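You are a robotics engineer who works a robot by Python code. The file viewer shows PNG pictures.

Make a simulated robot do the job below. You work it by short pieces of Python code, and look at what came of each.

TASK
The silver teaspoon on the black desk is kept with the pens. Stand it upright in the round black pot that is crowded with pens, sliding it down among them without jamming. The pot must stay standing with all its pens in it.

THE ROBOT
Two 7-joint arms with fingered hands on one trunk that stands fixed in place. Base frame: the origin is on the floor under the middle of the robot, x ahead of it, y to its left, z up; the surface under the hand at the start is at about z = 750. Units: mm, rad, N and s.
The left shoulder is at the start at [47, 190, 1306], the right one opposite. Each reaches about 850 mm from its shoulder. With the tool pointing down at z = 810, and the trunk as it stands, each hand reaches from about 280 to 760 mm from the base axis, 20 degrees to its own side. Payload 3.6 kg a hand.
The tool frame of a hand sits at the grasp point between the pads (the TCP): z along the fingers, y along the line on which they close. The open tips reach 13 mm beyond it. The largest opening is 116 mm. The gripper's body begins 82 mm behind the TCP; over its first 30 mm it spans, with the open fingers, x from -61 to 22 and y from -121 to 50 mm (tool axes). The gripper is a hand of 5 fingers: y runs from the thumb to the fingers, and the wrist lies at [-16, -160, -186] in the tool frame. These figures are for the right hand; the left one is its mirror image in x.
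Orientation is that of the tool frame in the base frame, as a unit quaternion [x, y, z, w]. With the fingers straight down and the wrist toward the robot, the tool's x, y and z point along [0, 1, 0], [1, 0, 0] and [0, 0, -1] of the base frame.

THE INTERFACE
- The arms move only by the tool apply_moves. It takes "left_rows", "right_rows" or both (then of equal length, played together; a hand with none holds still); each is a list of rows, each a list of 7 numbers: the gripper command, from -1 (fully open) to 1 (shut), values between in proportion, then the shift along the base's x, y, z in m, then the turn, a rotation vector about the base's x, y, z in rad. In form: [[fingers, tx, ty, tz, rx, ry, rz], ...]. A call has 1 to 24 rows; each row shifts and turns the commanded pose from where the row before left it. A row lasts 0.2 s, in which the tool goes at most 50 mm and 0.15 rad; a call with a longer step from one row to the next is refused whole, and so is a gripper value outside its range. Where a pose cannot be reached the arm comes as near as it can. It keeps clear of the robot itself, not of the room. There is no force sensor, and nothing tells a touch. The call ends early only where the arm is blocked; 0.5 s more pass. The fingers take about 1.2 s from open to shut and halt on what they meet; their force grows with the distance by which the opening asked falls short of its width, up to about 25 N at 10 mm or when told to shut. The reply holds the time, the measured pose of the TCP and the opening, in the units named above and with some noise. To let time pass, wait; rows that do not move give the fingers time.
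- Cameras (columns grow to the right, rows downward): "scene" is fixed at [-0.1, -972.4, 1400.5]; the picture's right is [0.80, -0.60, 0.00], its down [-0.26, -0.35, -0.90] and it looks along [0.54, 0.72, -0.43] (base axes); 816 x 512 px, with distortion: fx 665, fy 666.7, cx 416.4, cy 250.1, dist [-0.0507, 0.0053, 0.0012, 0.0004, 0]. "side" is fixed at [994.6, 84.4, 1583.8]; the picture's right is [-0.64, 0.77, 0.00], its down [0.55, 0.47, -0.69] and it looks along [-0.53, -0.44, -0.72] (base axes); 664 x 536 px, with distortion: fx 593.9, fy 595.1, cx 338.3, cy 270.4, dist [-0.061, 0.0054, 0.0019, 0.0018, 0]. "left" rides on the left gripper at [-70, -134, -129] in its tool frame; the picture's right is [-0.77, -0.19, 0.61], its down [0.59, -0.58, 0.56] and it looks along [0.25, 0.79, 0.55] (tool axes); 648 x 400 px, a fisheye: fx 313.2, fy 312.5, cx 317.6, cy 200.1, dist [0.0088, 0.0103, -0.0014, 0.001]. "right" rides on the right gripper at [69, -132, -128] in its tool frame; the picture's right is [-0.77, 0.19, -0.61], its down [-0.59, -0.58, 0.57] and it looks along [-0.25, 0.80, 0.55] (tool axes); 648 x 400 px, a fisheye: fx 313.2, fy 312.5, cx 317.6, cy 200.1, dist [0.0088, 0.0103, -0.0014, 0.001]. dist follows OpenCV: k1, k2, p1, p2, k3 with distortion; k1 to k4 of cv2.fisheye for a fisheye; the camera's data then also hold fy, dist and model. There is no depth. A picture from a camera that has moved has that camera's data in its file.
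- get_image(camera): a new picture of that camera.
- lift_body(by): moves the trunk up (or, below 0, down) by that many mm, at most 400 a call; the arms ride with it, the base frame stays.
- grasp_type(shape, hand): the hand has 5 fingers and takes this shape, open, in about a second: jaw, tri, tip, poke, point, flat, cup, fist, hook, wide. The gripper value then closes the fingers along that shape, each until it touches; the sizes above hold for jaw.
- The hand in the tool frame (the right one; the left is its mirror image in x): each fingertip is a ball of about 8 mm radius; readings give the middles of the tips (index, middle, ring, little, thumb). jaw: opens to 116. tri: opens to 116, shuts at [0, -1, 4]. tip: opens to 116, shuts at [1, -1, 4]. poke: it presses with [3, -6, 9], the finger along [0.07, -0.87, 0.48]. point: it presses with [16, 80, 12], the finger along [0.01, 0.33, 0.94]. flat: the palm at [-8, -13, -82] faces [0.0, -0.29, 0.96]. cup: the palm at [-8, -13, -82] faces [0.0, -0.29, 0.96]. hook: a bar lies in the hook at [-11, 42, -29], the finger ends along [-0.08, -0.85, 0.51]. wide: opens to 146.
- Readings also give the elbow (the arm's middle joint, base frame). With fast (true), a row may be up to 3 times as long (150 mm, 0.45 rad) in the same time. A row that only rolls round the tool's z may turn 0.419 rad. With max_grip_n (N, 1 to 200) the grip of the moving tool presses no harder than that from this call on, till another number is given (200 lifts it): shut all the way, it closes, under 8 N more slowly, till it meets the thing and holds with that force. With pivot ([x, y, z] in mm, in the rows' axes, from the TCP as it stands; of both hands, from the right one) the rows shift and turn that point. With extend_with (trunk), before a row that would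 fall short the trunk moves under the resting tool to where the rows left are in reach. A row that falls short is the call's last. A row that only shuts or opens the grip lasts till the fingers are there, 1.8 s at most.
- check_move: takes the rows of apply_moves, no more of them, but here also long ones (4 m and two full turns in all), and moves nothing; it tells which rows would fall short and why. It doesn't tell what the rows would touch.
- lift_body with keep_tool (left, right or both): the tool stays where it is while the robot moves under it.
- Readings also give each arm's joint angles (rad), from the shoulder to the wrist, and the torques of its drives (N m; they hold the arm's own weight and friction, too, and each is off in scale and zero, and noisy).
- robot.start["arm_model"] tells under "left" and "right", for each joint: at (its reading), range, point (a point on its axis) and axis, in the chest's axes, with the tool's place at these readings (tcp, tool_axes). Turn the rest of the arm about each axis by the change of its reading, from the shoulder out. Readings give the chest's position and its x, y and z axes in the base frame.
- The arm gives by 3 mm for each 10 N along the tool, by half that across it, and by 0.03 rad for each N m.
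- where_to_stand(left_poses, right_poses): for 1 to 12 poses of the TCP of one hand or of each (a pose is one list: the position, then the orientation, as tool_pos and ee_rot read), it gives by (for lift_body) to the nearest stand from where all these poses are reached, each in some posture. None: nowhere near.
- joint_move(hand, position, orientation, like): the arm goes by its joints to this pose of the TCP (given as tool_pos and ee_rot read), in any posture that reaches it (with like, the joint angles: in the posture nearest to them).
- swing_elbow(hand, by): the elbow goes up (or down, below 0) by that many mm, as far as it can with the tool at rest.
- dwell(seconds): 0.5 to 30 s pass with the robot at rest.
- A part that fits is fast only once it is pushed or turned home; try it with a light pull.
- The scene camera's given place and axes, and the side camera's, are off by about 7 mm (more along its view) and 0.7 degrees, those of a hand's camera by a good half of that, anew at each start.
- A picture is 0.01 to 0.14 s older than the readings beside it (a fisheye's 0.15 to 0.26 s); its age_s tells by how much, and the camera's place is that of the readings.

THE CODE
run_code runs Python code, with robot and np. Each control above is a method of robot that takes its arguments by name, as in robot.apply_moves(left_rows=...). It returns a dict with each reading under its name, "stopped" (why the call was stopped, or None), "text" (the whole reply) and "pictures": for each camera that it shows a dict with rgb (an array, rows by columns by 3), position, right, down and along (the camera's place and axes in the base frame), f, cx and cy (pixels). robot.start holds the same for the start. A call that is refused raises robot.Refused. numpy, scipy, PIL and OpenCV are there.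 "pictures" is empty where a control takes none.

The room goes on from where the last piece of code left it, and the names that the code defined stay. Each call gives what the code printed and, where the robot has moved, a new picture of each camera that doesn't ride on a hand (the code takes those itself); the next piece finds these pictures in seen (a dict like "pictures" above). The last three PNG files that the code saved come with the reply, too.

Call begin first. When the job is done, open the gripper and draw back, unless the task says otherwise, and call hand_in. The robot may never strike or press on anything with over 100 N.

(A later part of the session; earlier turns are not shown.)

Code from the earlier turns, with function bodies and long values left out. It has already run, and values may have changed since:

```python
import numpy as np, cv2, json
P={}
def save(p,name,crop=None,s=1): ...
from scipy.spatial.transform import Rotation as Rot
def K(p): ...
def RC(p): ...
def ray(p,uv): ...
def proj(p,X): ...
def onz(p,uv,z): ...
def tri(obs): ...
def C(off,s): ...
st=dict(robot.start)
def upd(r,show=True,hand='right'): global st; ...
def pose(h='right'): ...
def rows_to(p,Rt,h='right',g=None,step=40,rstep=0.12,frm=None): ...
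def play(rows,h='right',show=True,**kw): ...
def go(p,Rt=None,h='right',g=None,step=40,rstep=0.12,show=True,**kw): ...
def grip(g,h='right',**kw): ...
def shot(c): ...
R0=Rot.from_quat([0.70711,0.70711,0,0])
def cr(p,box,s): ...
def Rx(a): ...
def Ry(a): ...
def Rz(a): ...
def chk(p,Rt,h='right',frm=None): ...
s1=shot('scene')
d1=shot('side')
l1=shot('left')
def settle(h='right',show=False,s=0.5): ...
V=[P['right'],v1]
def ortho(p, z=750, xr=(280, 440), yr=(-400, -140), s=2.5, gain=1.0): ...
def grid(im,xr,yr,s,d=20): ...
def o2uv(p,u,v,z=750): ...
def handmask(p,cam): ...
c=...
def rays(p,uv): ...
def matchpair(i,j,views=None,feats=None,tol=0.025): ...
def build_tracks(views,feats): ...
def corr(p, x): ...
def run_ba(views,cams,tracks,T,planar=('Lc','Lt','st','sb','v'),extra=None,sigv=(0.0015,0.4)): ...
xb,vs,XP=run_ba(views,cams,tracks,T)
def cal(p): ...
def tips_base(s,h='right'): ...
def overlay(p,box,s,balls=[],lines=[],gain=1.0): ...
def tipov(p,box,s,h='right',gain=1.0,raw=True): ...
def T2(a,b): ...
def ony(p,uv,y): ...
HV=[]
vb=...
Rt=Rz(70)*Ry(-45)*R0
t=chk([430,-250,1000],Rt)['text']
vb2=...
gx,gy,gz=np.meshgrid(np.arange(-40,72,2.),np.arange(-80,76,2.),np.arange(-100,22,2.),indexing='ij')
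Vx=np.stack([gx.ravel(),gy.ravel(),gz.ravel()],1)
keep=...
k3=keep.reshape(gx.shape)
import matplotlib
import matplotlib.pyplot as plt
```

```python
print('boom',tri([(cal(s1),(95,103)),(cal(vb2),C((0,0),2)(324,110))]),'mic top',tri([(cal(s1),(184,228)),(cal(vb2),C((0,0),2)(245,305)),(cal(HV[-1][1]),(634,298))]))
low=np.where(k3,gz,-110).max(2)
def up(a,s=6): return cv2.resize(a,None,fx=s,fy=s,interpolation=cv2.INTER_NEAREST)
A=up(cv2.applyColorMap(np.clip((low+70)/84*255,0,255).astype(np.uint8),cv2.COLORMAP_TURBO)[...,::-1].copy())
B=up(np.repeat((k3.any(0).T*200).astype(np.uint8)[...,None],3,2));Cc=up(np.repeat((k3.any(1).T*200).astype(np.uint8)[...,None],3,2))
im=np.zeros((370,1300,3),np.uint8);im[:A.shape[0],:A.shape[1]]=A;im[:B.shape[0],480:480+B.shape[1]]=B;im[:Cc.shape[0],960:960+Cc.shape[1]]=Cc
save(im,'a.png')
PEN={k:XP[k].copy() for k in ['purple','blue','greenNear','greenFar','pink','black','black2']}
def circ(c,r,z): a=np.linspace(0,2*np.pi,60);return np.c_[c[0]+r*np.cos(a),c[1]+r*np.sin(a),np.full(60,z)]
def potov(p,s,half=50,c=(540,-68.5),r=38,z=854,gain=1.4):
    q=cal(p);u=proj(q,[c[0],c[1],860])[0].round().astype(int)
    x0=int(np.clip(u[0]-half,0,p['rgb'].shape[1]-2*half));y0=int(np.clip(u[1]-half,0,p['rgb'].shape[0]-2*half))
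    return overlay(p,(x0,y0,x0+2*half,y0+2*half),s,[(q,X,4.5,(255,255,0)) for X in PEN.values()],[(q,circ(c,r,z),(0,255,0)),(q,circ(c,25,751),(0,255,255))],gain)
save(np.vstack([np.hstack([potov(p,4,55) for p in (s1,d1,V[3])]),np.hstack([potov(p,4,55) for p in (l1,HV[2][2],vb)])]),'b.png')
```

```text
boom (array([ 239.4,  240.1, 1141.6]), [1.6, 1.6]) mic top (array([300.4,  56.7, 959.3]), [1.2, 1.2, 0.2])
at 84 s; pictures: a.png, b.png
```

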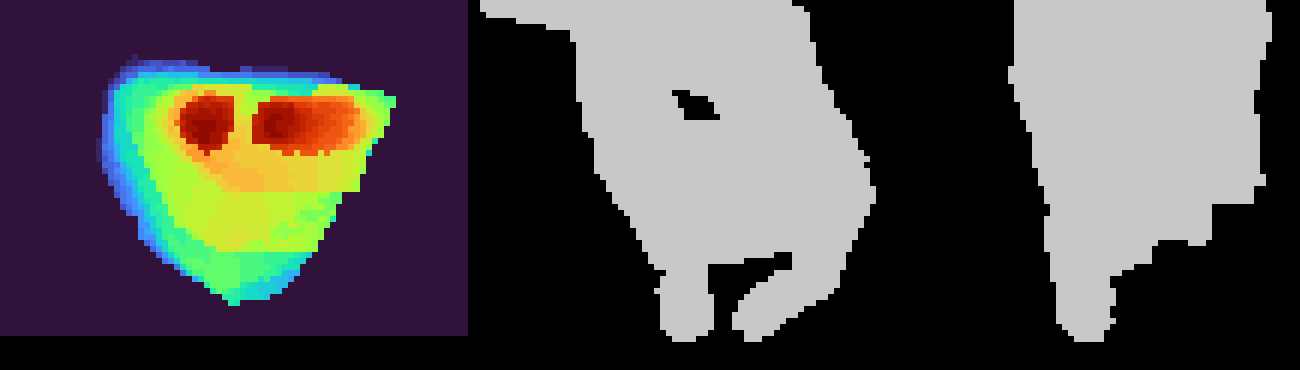

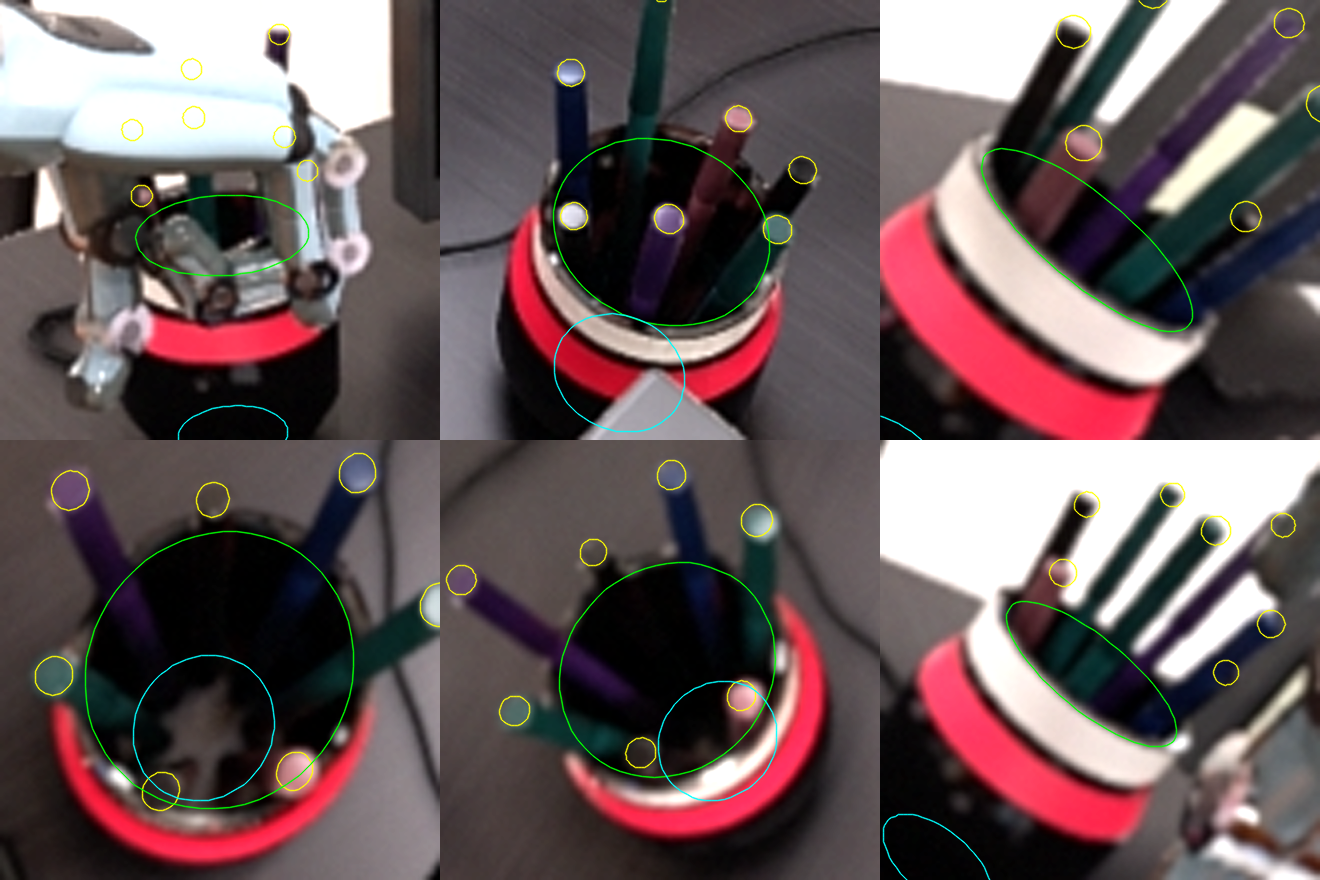

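```python
from scipy.ndimage import distance_transform_edt,map_coordinates
PC=np.array([540,-68.5]);PEN['black2']=np.array([572,-88,880.])
def penpts():
    out=[]
    for k,X in PEN.items():
        d=X[:2]-PC;d/=np.linalg.norm(d);b=np.r_[PC+33.3*d,855]
        for t in np.linspace(0,1,20): out.append(b+(X-b)*t)
    return np.array(out)
PP=penpts();RIM=circ(PC,40,852)
pad=15
def sdf(k): return distance_transform_edt(~np.pad(k,pad))*2-1
k3o=k3.copy()
for n in (1,2,3): k3o[:,n:]|=k3[:,:-n]&(gy[:,:-n]>0);k3o[:,:-n]|=k3[:,n:]&(gy[:,n:]<0)
SD=sdf(k3);SDo=sdf(k3o)
def clear(p,Rt,SD=SD,detail=False):
    l=Rt.inv().apply(np.vstack([PP,RIM])-p);ix=(l-[-40,-80,-100])/2+pad
    d=map_coordinates(SD,ix.T,order=1,mode='constant',cval=30)-4.5
    if detail: return {k:round(float(d[20*i:20*i+20].min()),1) for i,k in enumerate(list(PEN)+['rim'])}
    return d.min()
res=[]
for yaw in range(-120,31,10):
    row=[]
    for a in (0,10,20,30,40):
        Rt=Rz(yaw)*Rx(a)*R0;best=(999,0,0)
        for dx in range(-12,13,4):
            for dy in range(-12,13,4):
                if dx*dx+dy*dy>150: continue
                z=940
                while z>870 and clear(np.r_[PC+[dx,dy],z-2],Rt,SDo)>3: z-=2
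                if (z,dx*dx+dy*dy)<(best[0],best[1]**2+best[2]**2): best=(z,dx,dy)
        row.append(best)
    print(yaw,row)
```

```text
-120 [(914, 8, -4), (912, 8, 8), (916, 12, 0), (920, 8, 8), (922, 8, 8)]
-110 [(912, 0, -4), (912, 4, 4), (916, 8, 0), (918, 12, 0), (924, 8, 8)]
-100 [(914, -4, 0), (910, 0, 4), (910, 4, 4), (914, 8, 4), (922, 12, 0)]
-90 [(908, -8, 4), (900, -4, 8), (906, 0, 8), (918, 4, 4), (922, 4, 0)]
-80 [(912, -8, 8), (906, 0, 12), (908, 0, 12), (910, -4, 8), (916, 0, 8)]
-70 [(916, -4, 8), (908, 0, 8), (904, 0, 12), (908, 0, 12), (912, 0, 12)]
-60 [(912, -8, 4), (906, 0, 4), (902, 4, 8), (906, 0, 12), (908, 0, 12)]
-50 [(908, -8, 0), (902, 4, -8), (900, 4, 4), (892, 8, 8), (908, 8, 8)]
-40 [(900, -8, -8), (898, -8, 0), (896, 0, 0), (892, 4, 8), (904, 8, 8)]
-30 [(900, -12, 0), (890, 0, -12), (888, -4, 0), (896, 4, 8), (906, 8, 8)]
-20 [(900, -8, -4), (896, -8, 4), (888, -4, 4), (898, 0, 8), (908, 8, 8)]
-10 [(898, -8, -8), (894, -4, -8), (898, 0, 0), (902, -4, 8), (912, 0, 12)]
0 [(904, -8, -8), (900, -8, -4), (902, -8, 4), (908, -8, 8), (918, -4, 8)]
10 [(902, -8, -8), (904, -8, -4), (910, -8, 0), (914, 8, -8), (918, 8, -4)]
20 [(912, -12, 0), (914, -12, 0), (916, -12, 0), (920, 4, -8), (916, 4, -8)]
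30 [(904, -12, 0), (912, -12, 0), (920, -8, 8), (922, 0, -12), (918, 0, -12)]
at 84 s; pictures: none, as the robot has not moved
```

```python
S0=cal({**P['scene'],'cam':'scene'});D0=cal({**P['side'],'cam':'side'})
print('laptop FL',tri([(S0,(432,333)),(D0,(333,293))]),'BL',tri([(S0,(536,260)),(D0,(229,364))]),'topL',tri([(S0,(542,125)),(D0,(212,238))]))
print('kbd corner',tri([(S0,(357,412)),(D0,(385,305))]))
go([400,-270,980],Rz(30)*R0,show=False);settle(show=True)
for th in (100,120):
    print(th,chk([400,-190,960],Rz(th-90)*Rx(90)*R0)['text'][:300])
    print(chk([400,-190,1000],Rz(th-180)*Rx(20)*R0,'left')['text'][:300])
print(chk([537,-67,885],Rz(-28)*Rx(20)*R0,'left')['text'][:300])
```

```text
laptop FL (array([ 513.3, -326.3,  870.7]), [2.1, 2.1]) BL (array([ 733.2, -321. ,  918.7]), [0.4, 0.4]) topL (array([ 721. , -321.5, 1141.6]), [0.8, 0.8])
kbd corner (array([ 399.8, -296.6,  763.6]), [0.4, 0.4])
t 89.8 stopped None | right [400.6, -269.7, 981.7] [0.501, 0.866, 0.0, 0.002] w 69.4 
  q [0.567, 1.74, -1.187, 2.229, 0.251, -0.213, 1.189] elbow [86.7, -497.5, 1347.2] 
  tips [[-0.1, 42.2, 5.2], [-9.6, -21.3, -41.6], [-25.0, -25.5, -51.9], [-36.0, -29.2, -60.3], [0.3, -42.8, 5.4]]
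100 every row is in reach
right fingertips at the last pose, as now bent (base frame): [[441.0, -178.0, 960.0], [387.0, -234.0, 949.0], [384.0, -245.0, 934.0], [383.0, -254.0, 922.0], [358.0, -193.0, 959.0]]
every row is in reach
left fingertips at the last pose, as now bent (base frame): [[402.0, -200.0, 994.0], [392.0, -173.0, 1041.0], [402.0, -162.0, 1056.0], [409.0, -159.0, 1068.0], [398.0, -177.0, 995.0]]
120 every row is in reach
right fingertips at the last pose, as now bent (base frame): [[435.0, -165.0, 960.0], [403.0, -236.0, 949.0], [404.0, -247.0, 934.0], [406.0, -257.0, 922.0], [361.0, -208.0, 959.0]]
every row is in reach
left fingertips at the last pose, as now bent (base frame): [[405.0, -198.0, 994.0], [387.0, -177.0, 1041.0], [392.0, -163.0, 1056.0], [397.0, -158.0, 1068.0], [394.0, -179.0, 995.0]]
every row is in reach
left fingertips at the last pose, as now bent (base frame): [[546.0, -71.0, 879.0], [518.0, -63.0, 926.0], [516.0, -48.0, 941.0], [517.0, -41.0, 953.0], [525.0, -61.0, 880.0]]
at 92 s; pictures: scene, side
```

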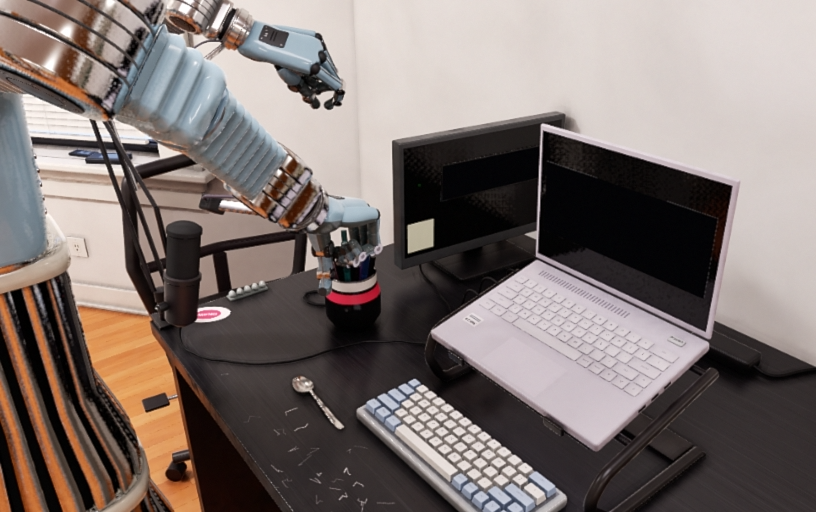

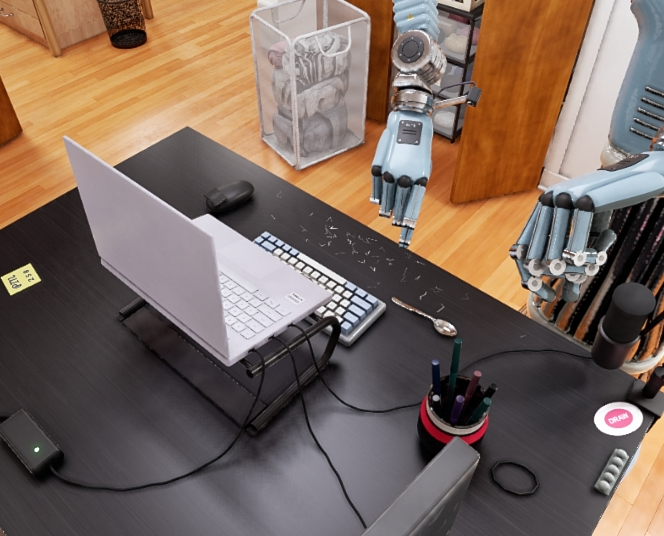

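```python
def segd(a,b,X):
    a,b=np.array(a,float),np.array(b,float);t=np.clip((X-a)@(b-a)/((b-a)@(b-a)),0,1);return np.linalg.norm(X-a-t[:,None]*(b-a),axis=1).min()
BOOM=np.vstack([np.linspace([240,240,1145],[300,100,900],20),np.linspace([240,240,1145],[300,240,760],20),np.linspace([300,57,950],[300,57,800],6)])
def boomclear():
    ch=np.array(st['chest position'])+np.array(st['chest axes']).T@[36.5,190.2,8.8]
    p,Rt=pose('left');w=p+Rt.apply([16,-160,-186]);e=st['left_elbow']
    return round(segd(ch,e,BOOM)),round(segd(e,w,BOOM)),round(segd(w,p,BOOM))
r=upd(robot.lift_body(by=70));print(r['chest position'],r['left_tool_pos'],boomclear())
upd(robot.grasp_type(shape='tri',hand='right'))
go([375,-232,900],R0,show=False)
grip(0.6,max_grip_n=6)
grip(0.88)
grip(0.35)
go([370,-231,815],R0,show=False);settle(show=True)
v=shot('right');s=shot('scene');d=shot('side')
save(tipov(v,(180,150,450,400),3,raw=False),'a.png')
save(np.hstack([tipov(s,(260,310,380,440),5,raw=False),tipov(d,(370,230,490,360),5,raw=False)]),'b.png')
```

```text
t 95.9 stopped None | right [402.7, -270.4, 1049.5] [0.501, 0.866, 0.0, 0.001] w 69.4 
  q [0.34, 1.688, -0.93, 2.196, 0.555, -0.236, 0.862] elbow [73.1, -502.4, 1397.4] 
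  tips [[-0.1, 42.2, 5.2], [-9.6, -21.3, -41.6], [-25.0, -25.5, -51.9], [-36.0, -29.2, -60.3], [0.3, -42.8, 5.4]]
[5.3, -0.1, 1374.5] [541.9, 1.7, 1211.6] (158, 163, 315)
t 97.2 stopped None | right [402.7, -270.5, 1050.2] [0.501, 0.866, 0.0, 0.002] w 103.2 
  q [0.342, 1.689, -0.93, 2.197, 0.553, -0.236, 0.864] elbow [73.1, -502.4, 1397.4] 
  tips [[10.0, 65.3, 5.5], [-10.4, 55.9, 6.1], [-25.0, -25.5, -51.9], [-36.0, -29.2, -60.3], [0.1, -66.8, 3.5]]
t 100.9 stopped None | right [373.4, -230.1, 901.5] [0.705, 0.709, 0.002, -0.003] w 23.9 
  q [-0.113, 0.953, -0.672, 2.115, -0.168, -0.864, 1.182] elbow [11.2, -438.9, 1174.6] 
  tips [[9.0, 19.0, 5.2], [-9.7, 19.9, 3.4], [-26.1, -27.2, -50.7], [-36.0, -29.2, -60.3], [-0.2, -19.0, 5.3]]
t 102.6 stopped None | right [373.4, -230.0, 901.5] [0.705, 0.709, 0.002, -0.003] w 8.5 
  q [-0.113, 0.953, -0.672, 2.115, -0.168, -0.864, 1.182] elbow [11.2, -438.9, 1174.6] 
  tips [[9.0, 10.6, 4.3], [-9.4, 10.9, 4.0], [-26.6, -26.7, -51.9], [-36.8, -29.1, -60.8], [-0.1, -11.7, 3.2]]
t 104.2 stopped None | right [373.4, -230.0, 901.5] [0.705, 0.709, 0.002, -0.003] w 37.6 
  q [-0.113, 0.953, -0.672, 2.115, -0.168, -0.864, 1.182] elbow [11.2, -438.9, 1174.6] 
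  tips [[9.1, 26.4, 5.2], [-9.5, 25.8, 3.8], [-25.5, -26.2, -51.3], [-37.4, -29.8, -60.5], [-0.1, -26.9, 4.2]]
t 106.7 stopped None | right [370.7, -232.7, 814.3] [0.709, 0.706, -0.002, 0.001] w 37.2 
  q [-0.134, 0.768, -0.698, 1.794, -0.368, -0.663, 1.234] elbow [1.5, -394.6, 1134.1] 
  tips [[9.1, 26.4, 5.2], [-9.5, 25.8, 3.8], [-25.5, -26.2, -51.3], [-37.4, -29.8, -60.5], [-0.1, -26.9, 4.2]]
at 109 s; pictures: scene, side, a.png, b.png
```

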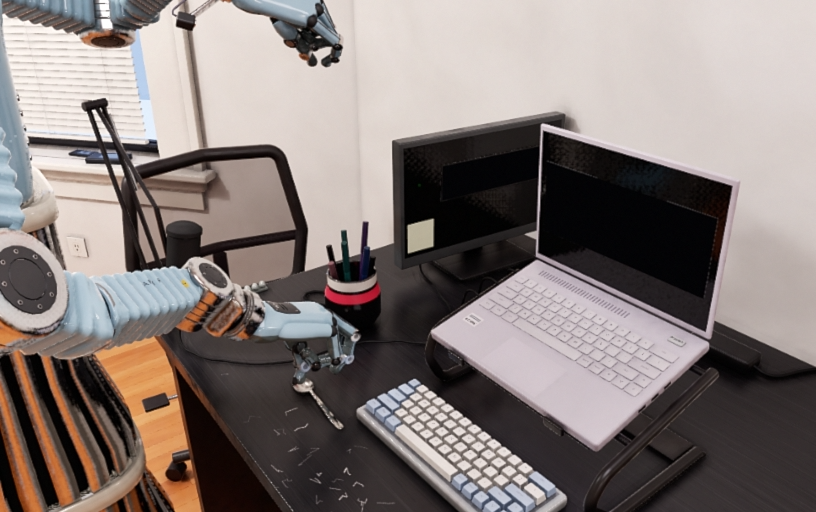

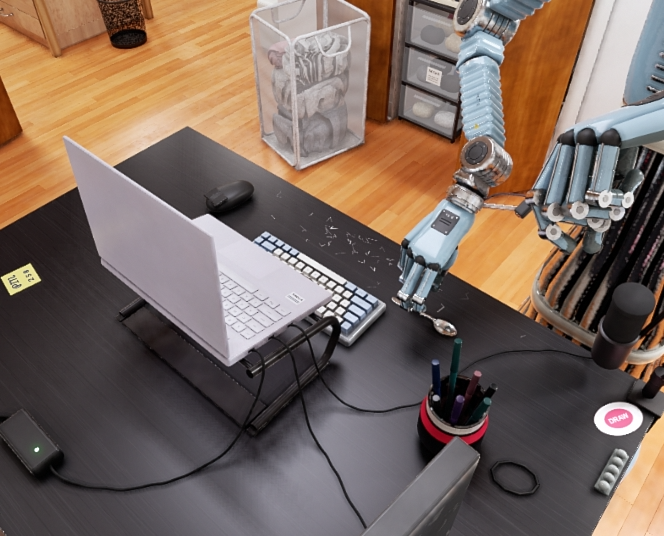

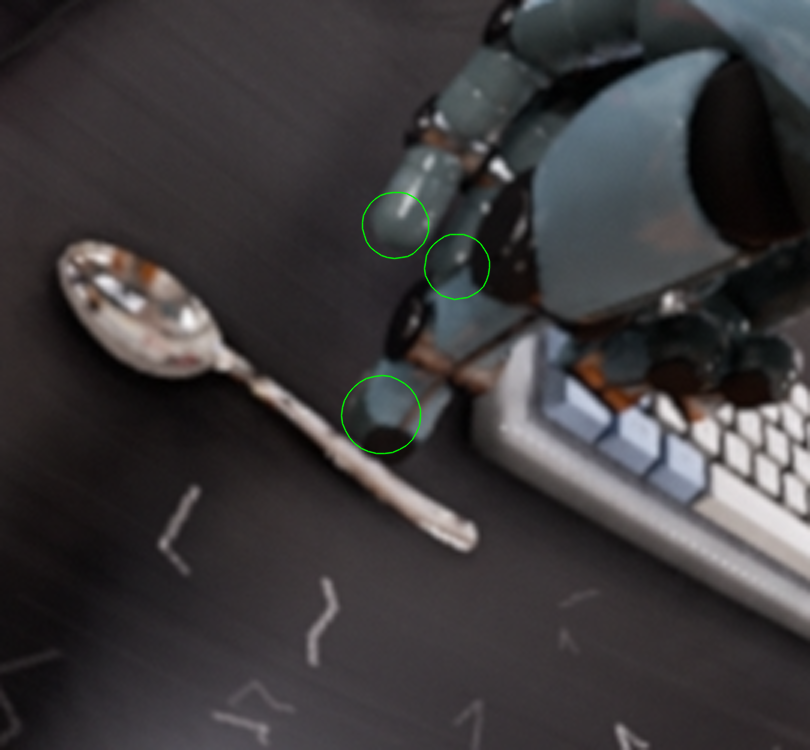

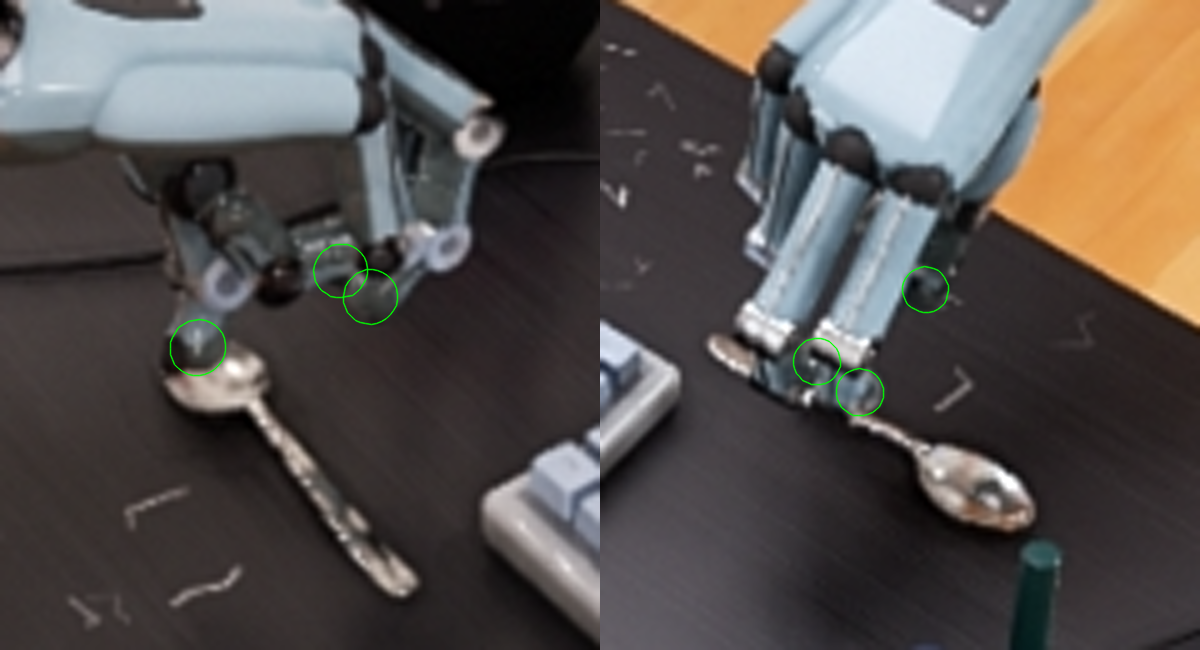

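```python
# spoon frame: X along (handle end -> bowl tip), Z = concave side, origin below handle end on the desk
SPc=np.array([[0,0,3.5],[10,0,2.3],[27,0,2],[47,0,5],[67,0,9],[80,0,11],[93,0,12.5]],float)
aa=np.linspace(0,2*np.pi,40);SPb=np.c_[116.3+23.3*np.cos(aa),15*np.sin(aa),11.3-1.0*np.cos(aa)]
sp0=(np.array([369.0,-303.4,751.0]),Rz(89.5))
def splines(q,sp,col=(0,255,255)): return [(q,sp[0]+sp[1].apply(SPc),col),(q,sp[0]+sp[1].apply(SPb),col)]
def look(p,sp,half,s,hands=('right',),gain=1.2,ctr=None):
    q=cal(p);u=proj(q,ctr if ctr is not None else sp[0]+sp[1].apply([75,0,8]))[0].round().astype(int)
    x0=int(np.clip(u[0]-half,0,p['rgb'].shape[1]-2*half));y0=int(np.clip(u[1]-half,0,p['rgb'].shape[0]-2*half))
    balls=[(q,t,8,(0,255,0)) for h in hands for t in tips_base(p['st'],h)[[0,1,4] if p['st'][h+'_shape']!='tip' else [0,4]]]
    return overlay(p,(x0,y0,x0+2*half,y0+2*half),s,balls,splines(q,sp) if sp else [],gain)
go([369.6,-231,778],R0,step=15,show=False);settle(show=True);print(st['right_joint torques'])
v=shot('right');s=shot('scene');d=shot('side')
save(look(v,sp0,130,3.5),'a.png')
save(np.hstack([look(s,sp0,50,6),look(d,sp0,50,6)]),'b.png')
```

```text
t 113.0 stopped None | right [369.6, -230.6, 778.4] [0.707, 0.707, 0.001, 0.001] w 37.2 
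  q [-0.134, 0.682, -0.693, 1.637, -0.478, -0.557, 1.29] elbow [1.4, -374.9, 1119.9] 
  tips [[9.1, 26.4, 5.2], [-9.5, 25.8, 3.8], [-25.5, -26.2, -51.3], [-37.4, -29.8, -60.5], [-0.1, -26.9, 4.2]]
[4.19, 5.35, 4.38, 6.24, -0.55, 0.22, 0.05]
at 115 s; pictures: scene, side, a.png, b.png
```

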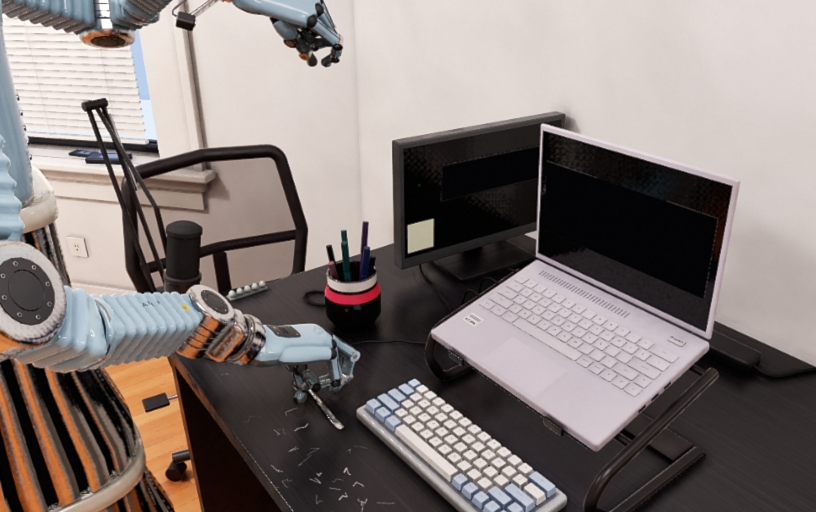

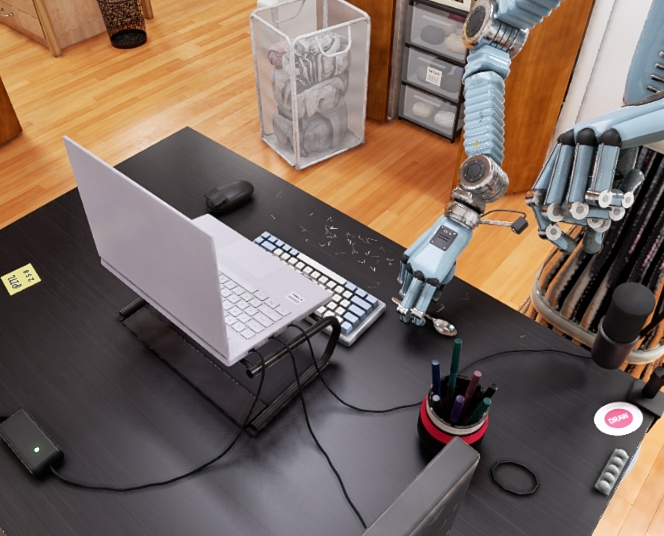

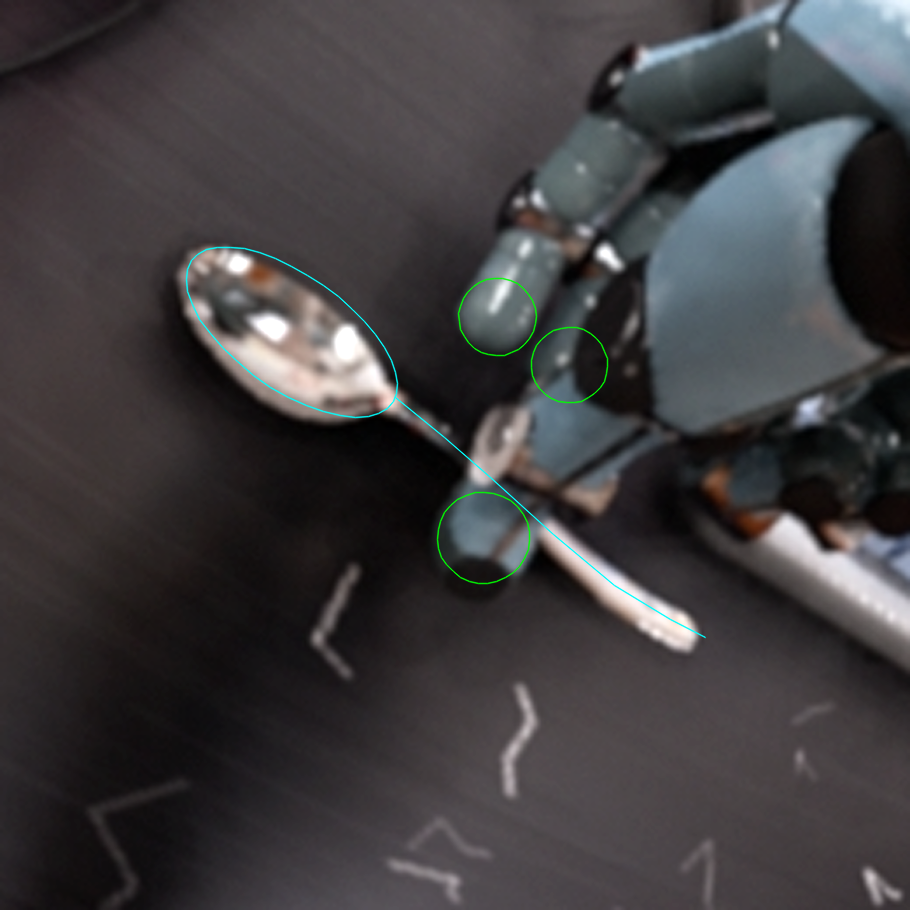

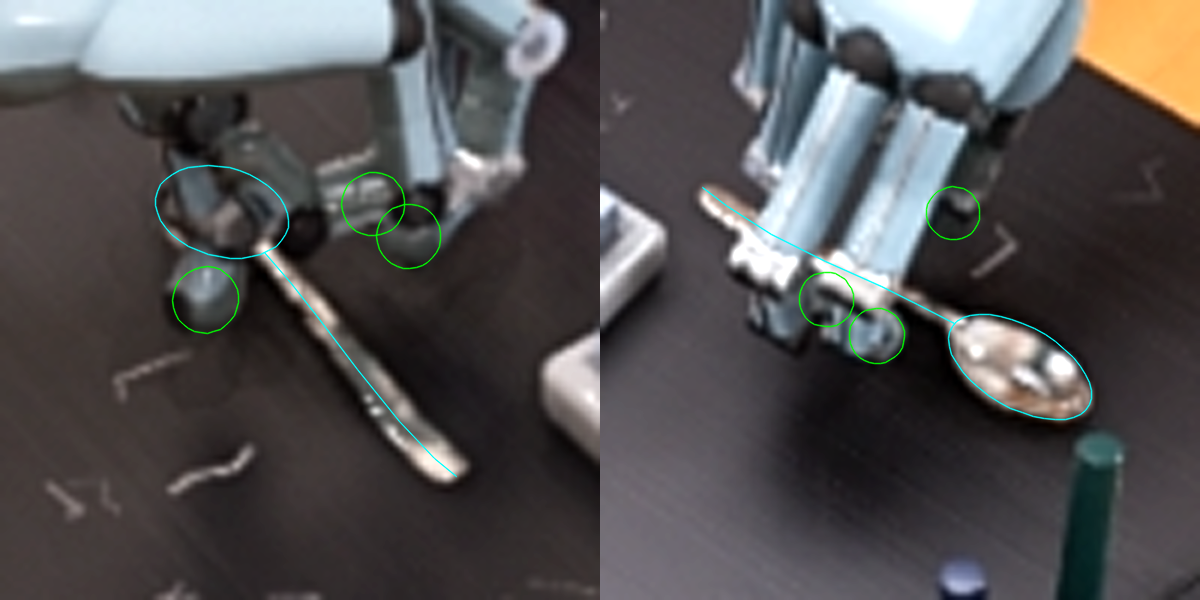

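```python
grip(0.6,show=False)
go([369.2,-231,767],Rx(3)*R0,step=6,show=False);settle(show=True);print(st['right_joint torques'])
go([369.2,-231,763.2],Rx(3)*R0,step=3,show=False);settle(show=True);print(st['right_joint torques'])
grip(1.0,max_grip_n=5);settle(show=True,s=1.0);print(st['right_joint torques'])
v=shot('right');s=shot('scene');d=shot('side')
save(look(v,sp0,130,3.5),'a.png')
save(np.hstack([look(s,sp0,50,6),look(d,sp0,50,6)]),'b.png')
```

```text
t 121.0 stopped None | right [368.6, -231.2, 767.3] [0.707, 0.707, 0.019, -0.019] w 23.5 
  q [-0.138, 0.667, -0.674, 1.574, -0.482, -0.464, 1.325] elbow [-0.5, -369.9, 1115.9] 
  tips [[9.2, 20.1, 4.8], [-9.3, 20.7, 5.2], [-25.1, -26.7, -51.0], [-37.4, -29.8, -60.5], [0.2, -20.2, 4.4]]
[3.79, 4.84, 4.49, 5.77, -0.48, 0.25, 0.01]
t 123.2 stopped None | right [369.9, -231.7, 763.2] [0.706, 0.707, 0.019, -0.018] w 23.4 
  q [-0.136, 0.654, -0.667, 1.552, -0.496, -0.45, 1.328] elbow [0.1, -367.3, 1114.6] 
  tips [[8.9, 19.4, 5.3], [-8.9, 19.7, 4.2], [-25.1, -26.7, -51.0], [-37.4, -29.8, -60.5], [0.2, -20.2, 4.4]]
[3.38, 4.97, 3.81, 4.94, -0.37, 0.06, 0.07]
t 124.3 stopped None | right [369.9, -231.8, 763.0] [0.707, 0.707, 0.02, -0.018] w 9.0 
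  q [-0.136, 0.654, -0.667, 1.552, -0.496, -0.45, 1.328] elbow [0.1, -367.3, 1114.6] 
  tips [[9.3, 10.7, 5.5], [-9.2, 12.9, 3.6], [-25.1, -26.7, -51.0], [-37.4, -29.8, -60.5], [0.4, -13.4, 4.1]]
t 125.8 stopped None | right [369.7, -231.5, 763.4] [0.707, 0.707, 0.019, -0.019] w 5.0 
  q [-0.134, 0.656, -0.67, 1.553, -0.49, -0.452, 1.326] elbow [-0.9, -368.4, 1115.3] 
  tips [[8.2, 3.0, 4.6], [-9.3, 1.7, 3.6], [-24.8, -27.2, -61.5], [-37.8, -28.1, -69.1], [-0.5, -9.3, 2.5]]
[4.45, 5.35, 3.96, 5.5, -0.36, 0.13, 0.05]
at 128 s; pictures: scene, side, a.png, b.png
```

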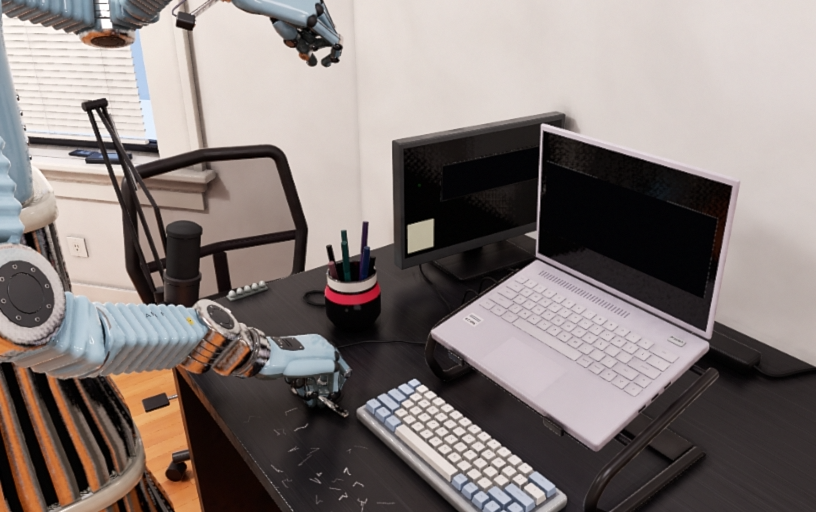

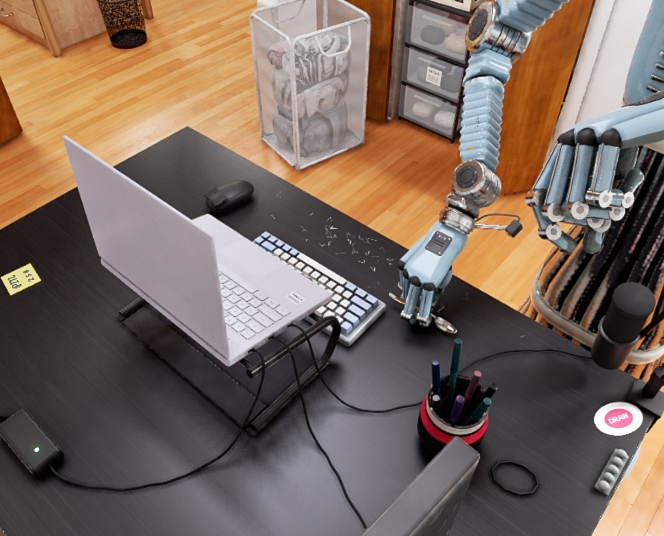

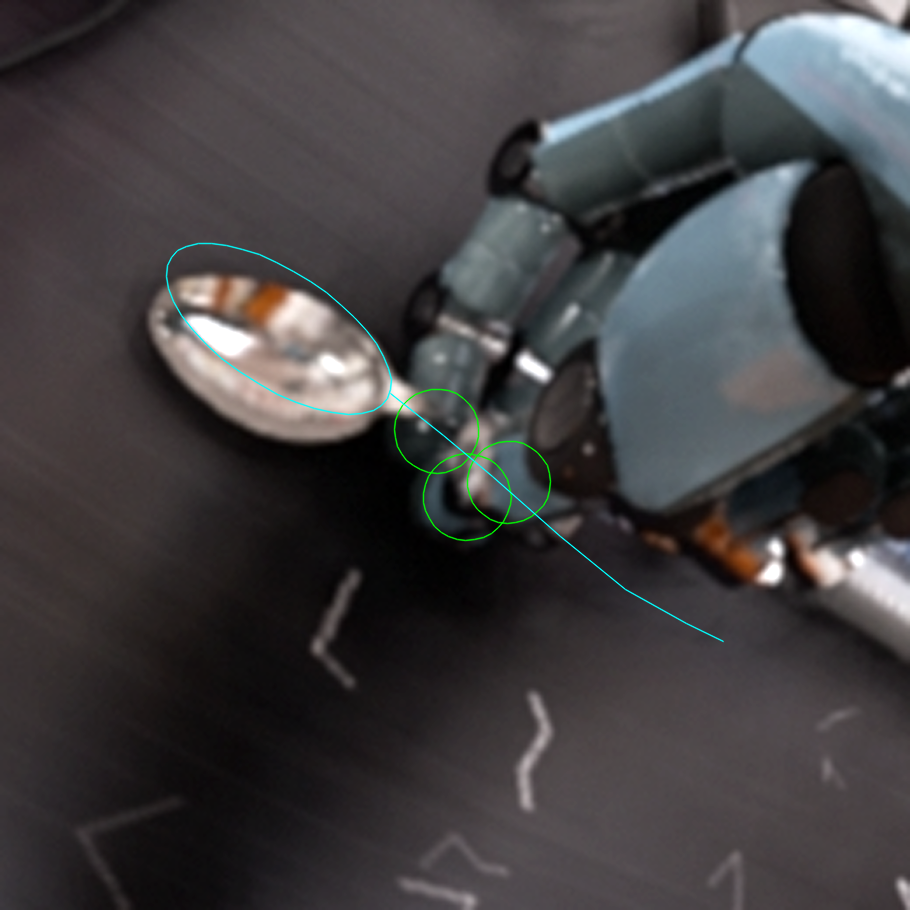

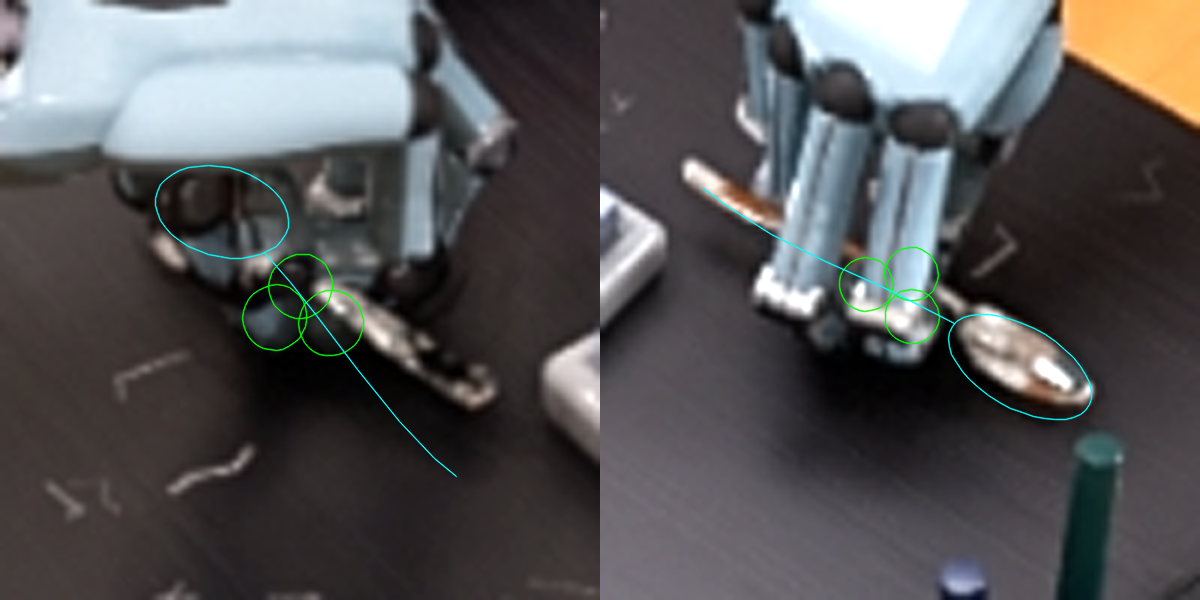

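```python
def lookbox(p,sp,half,ctr=None):
    q=cal(p);u=proj(q,ctr if ctr is not None else sp[0]+sp[1].apply([75,0,8]))[0].round().astype(int)
    return (int(np.clip(u[0]-half,0,p['rgb'].shape[1]-2*half)),int(np.clip(u[1]-half,0,p['rgb'].shape[0]-2*half)))
cv_=C(lookbox(v,sp0,130),3.5);cs_=C(lookbox(s,sp0,50),6);cd_=C(lookbox(d,sp0,50),6)
e=tri([(cal(s),cs_(487,401)),(cal(d),cd_(87,163))]);t=tri([(cal(v),cv_(152,312)),(cal(d),cd_(493,399))]);n=tri([(cal(v),cv_(388,394)),(cal(d),cd_(358,308))])
print(e,t,n)
p,Rt=pose()
for X in (e,t,n): print(Rt.inv().apply(X[0]-p))
save(cr(v,(230,200,400,330),6),'a.png')
save(np.hstack([cr(s,(280,370,360,430),8),cr(d,(380,280,465,340),8)]),'b.png')
```

```text
(array([ 378.3, -304.1,  773.1]), [0.2, 0.2]) (array([ 361.4, -166.2,  756. ]), [0.3, 0.3]) (array([ 366.8, -210.4,  766.3]), [1.2, 1.2])
[-71.974   8.6   -13.585]
[64.808 -8.3   10.897]
[21.225 -2.9   -1.763]
at 128 s; pictures: a.png, b.png
```

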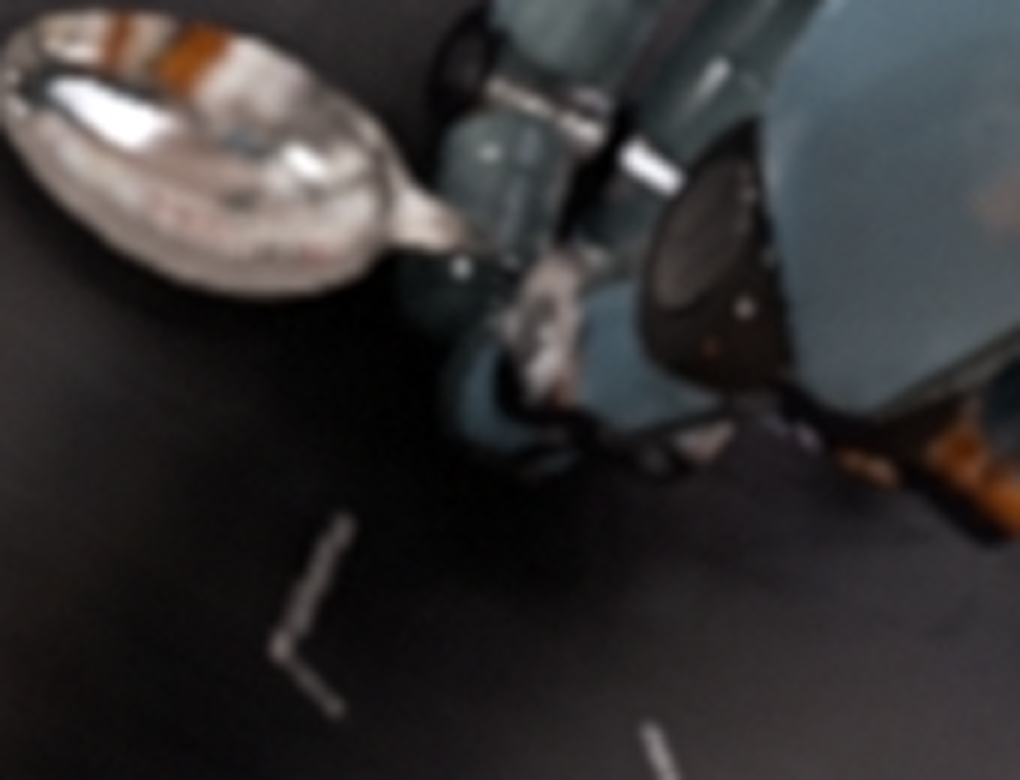

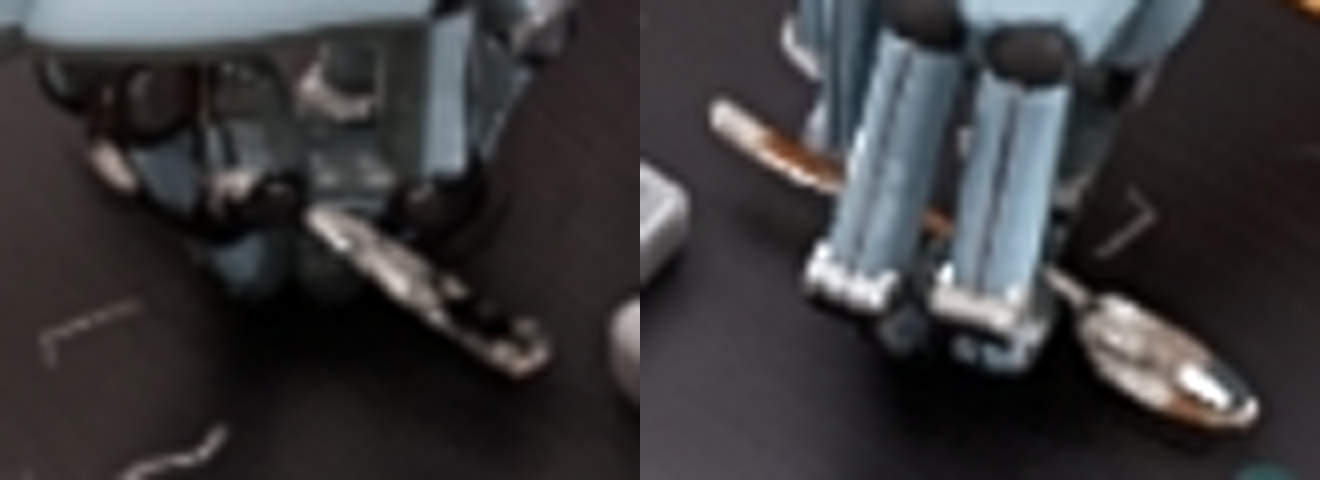

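```python
v_prev=v
play([[1,0,0,0.004,0,0,0]]*3,show=False);settle(show=True,s=1.0)
v=shot('right');s=shot('scene');d=shot('side')
save(np.hstack([cr(v_prev,(220,190,400,330),3.5),cr(v,(220,190,400,330),3.5)]),'a.png')
save(np.hstack([cr(s,(280,370,360,430),8),cr(d,(380,280,465,340),8)]),'b.png')
```

```text
t 132.6 stopped None | right [370.3, -230.5, 774.1] [0.707, 0.707, 0.019, -0.018] w 2.6 
  q [-0.136, 0.684, -0.677, 1.606, -0.457, -0.485, 1.312] elbow [-0.5, -378.0, 1119.9] 
  tips [[9.3, 2.1, 4.5], [-9.1, 2.0, 3.7], [-26.3, -25.3, -61.6], [-37.2, -28.2, -70.2], [0.4, -14.6, 3.5]]
at 135 s; pictures: scene, side, a.png, b.png
```

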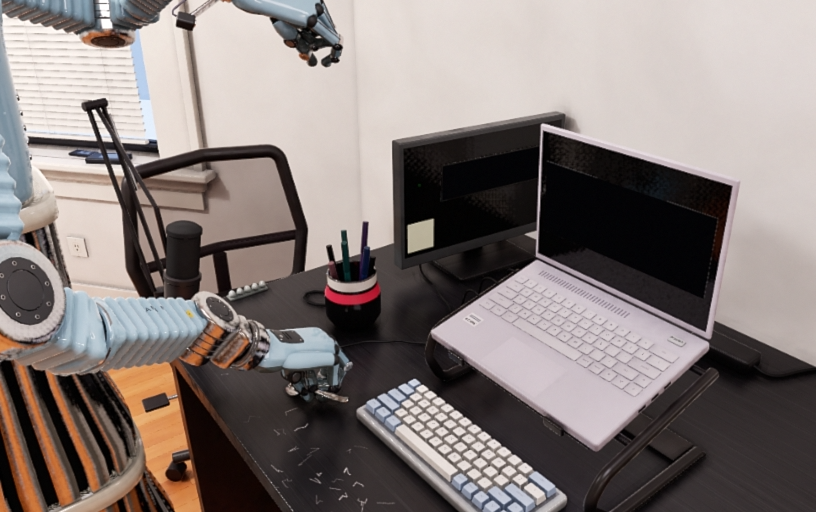

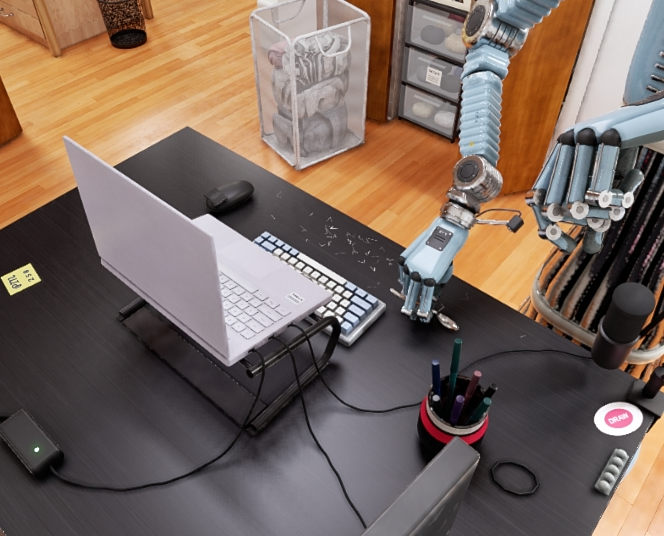

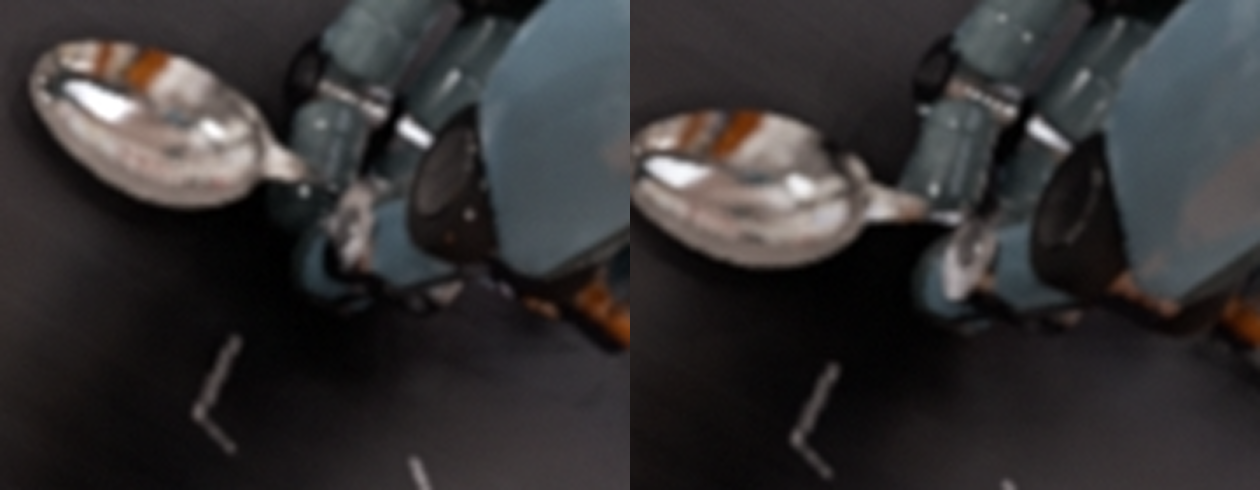

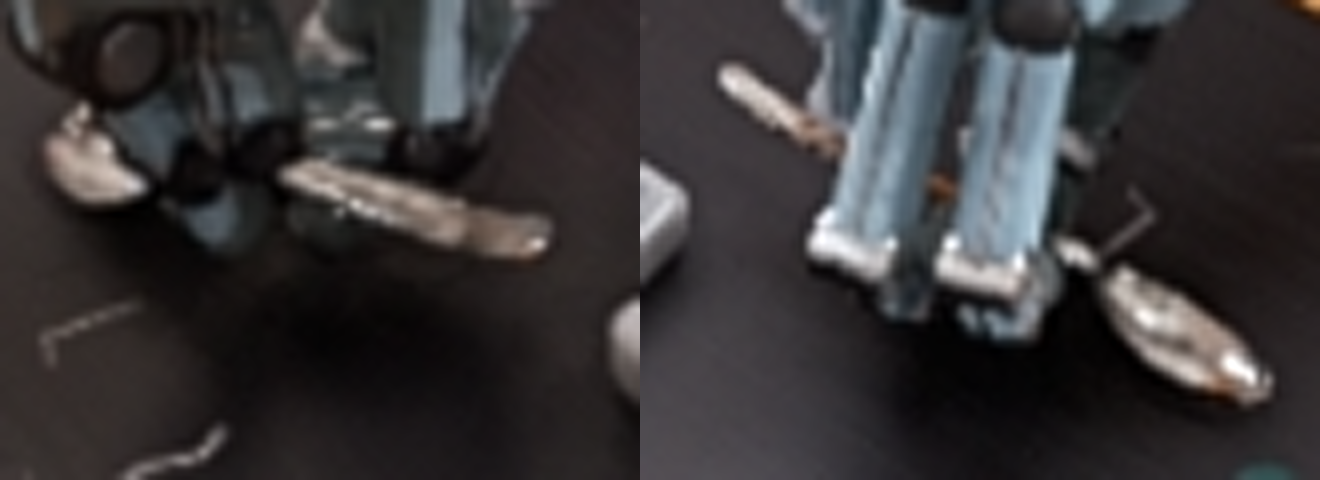

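```python
play([[1,0,0,-0.003,0,0,0]]*3,show=False);settle(show=True)
play([[g,0,0,0,0,0,0] for g in np.linspace(0.97,0.5,14)]);settle(show=True)
go([370,-231,800],R0,step=15,show=False);settle(show=True)
v=shot('right');s=shot('scene');d=shot('side')
save(look(v,sp0,130,3.5),'a.png')
save(np.hstack([look(s,sp0,50,6),look(d,sp0,50,6)]),'b.png')
```

```text
t 138.9 stopped None | right [370.5, -230.7, 765.0] [0.707, 0.706, 0.019, -0.018] w 0.0 
  q [-0.134, 0.661, -0.668, 1.567, -0.478, -0.461, 1.318] elbow [0.8, -371.4, 1117.3] 
  tips [[10.0, 3.2, 4.4], [-8.9, 3.2, 3.9], [-25.7, -26.5, -58.7], [-36.6, -29.3, -67.2], [-0.6, -7.5, 2.9]]
t 143.7 stopped None | right [370.5, -230.7, 765.1] [0.707, 0.706, 0.019, -0.018] w 28.3 
  q [-0.134, 0.661, -0.668, 1.567, -0.478, -0.461, 1.318] elbow [0.8, -371.4, 1117.3] 
  tips [[9.6, 21.9, 3.5], [-9.4, 22.4, 5.3], [-25.9, -25.6, -52.3], [-37.1, -28.5, -60.2], [0.3, -23.3, 4.6]]
t 144.7 stopped None | right [370.5, -230.6, 765.1] [0.707, 0.706, 0.019, -0.018] w 28.7 
  q [-0.134, 0.661, -0.668, 1.567, -0.478, -0.461, 1.318] elbow [0.8, -371.4, 1117.3] 
  tips [[9.6, 21.9, 3.5], [-9.4, 22.4, 5.3], [-25.9, -25.6, -52.3], [-37.1, -28.5, -60.2], [0.3, -23.3, 4.6]]
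t 147.0 stopped None | right [369.5, -230.8, 799.9] [0.707, 0.707, -0.002, 0.0] w 28.7 
  q [-0.124, 0.75, -0.721, 1.738, -0.41, -0.628, 1.276] elbow [4.3, -394.4, 1127.9] 
  tips [[9.6, 21.9, 3.5], [-9.4, 22.4, 5.3], [-25.9, -25.6, -52.3], [-37.1, -28.5, -60.2], [0.3, -23.3, 4.6]]
at 150 s; pictures: scene, side, a.png, b.png
```

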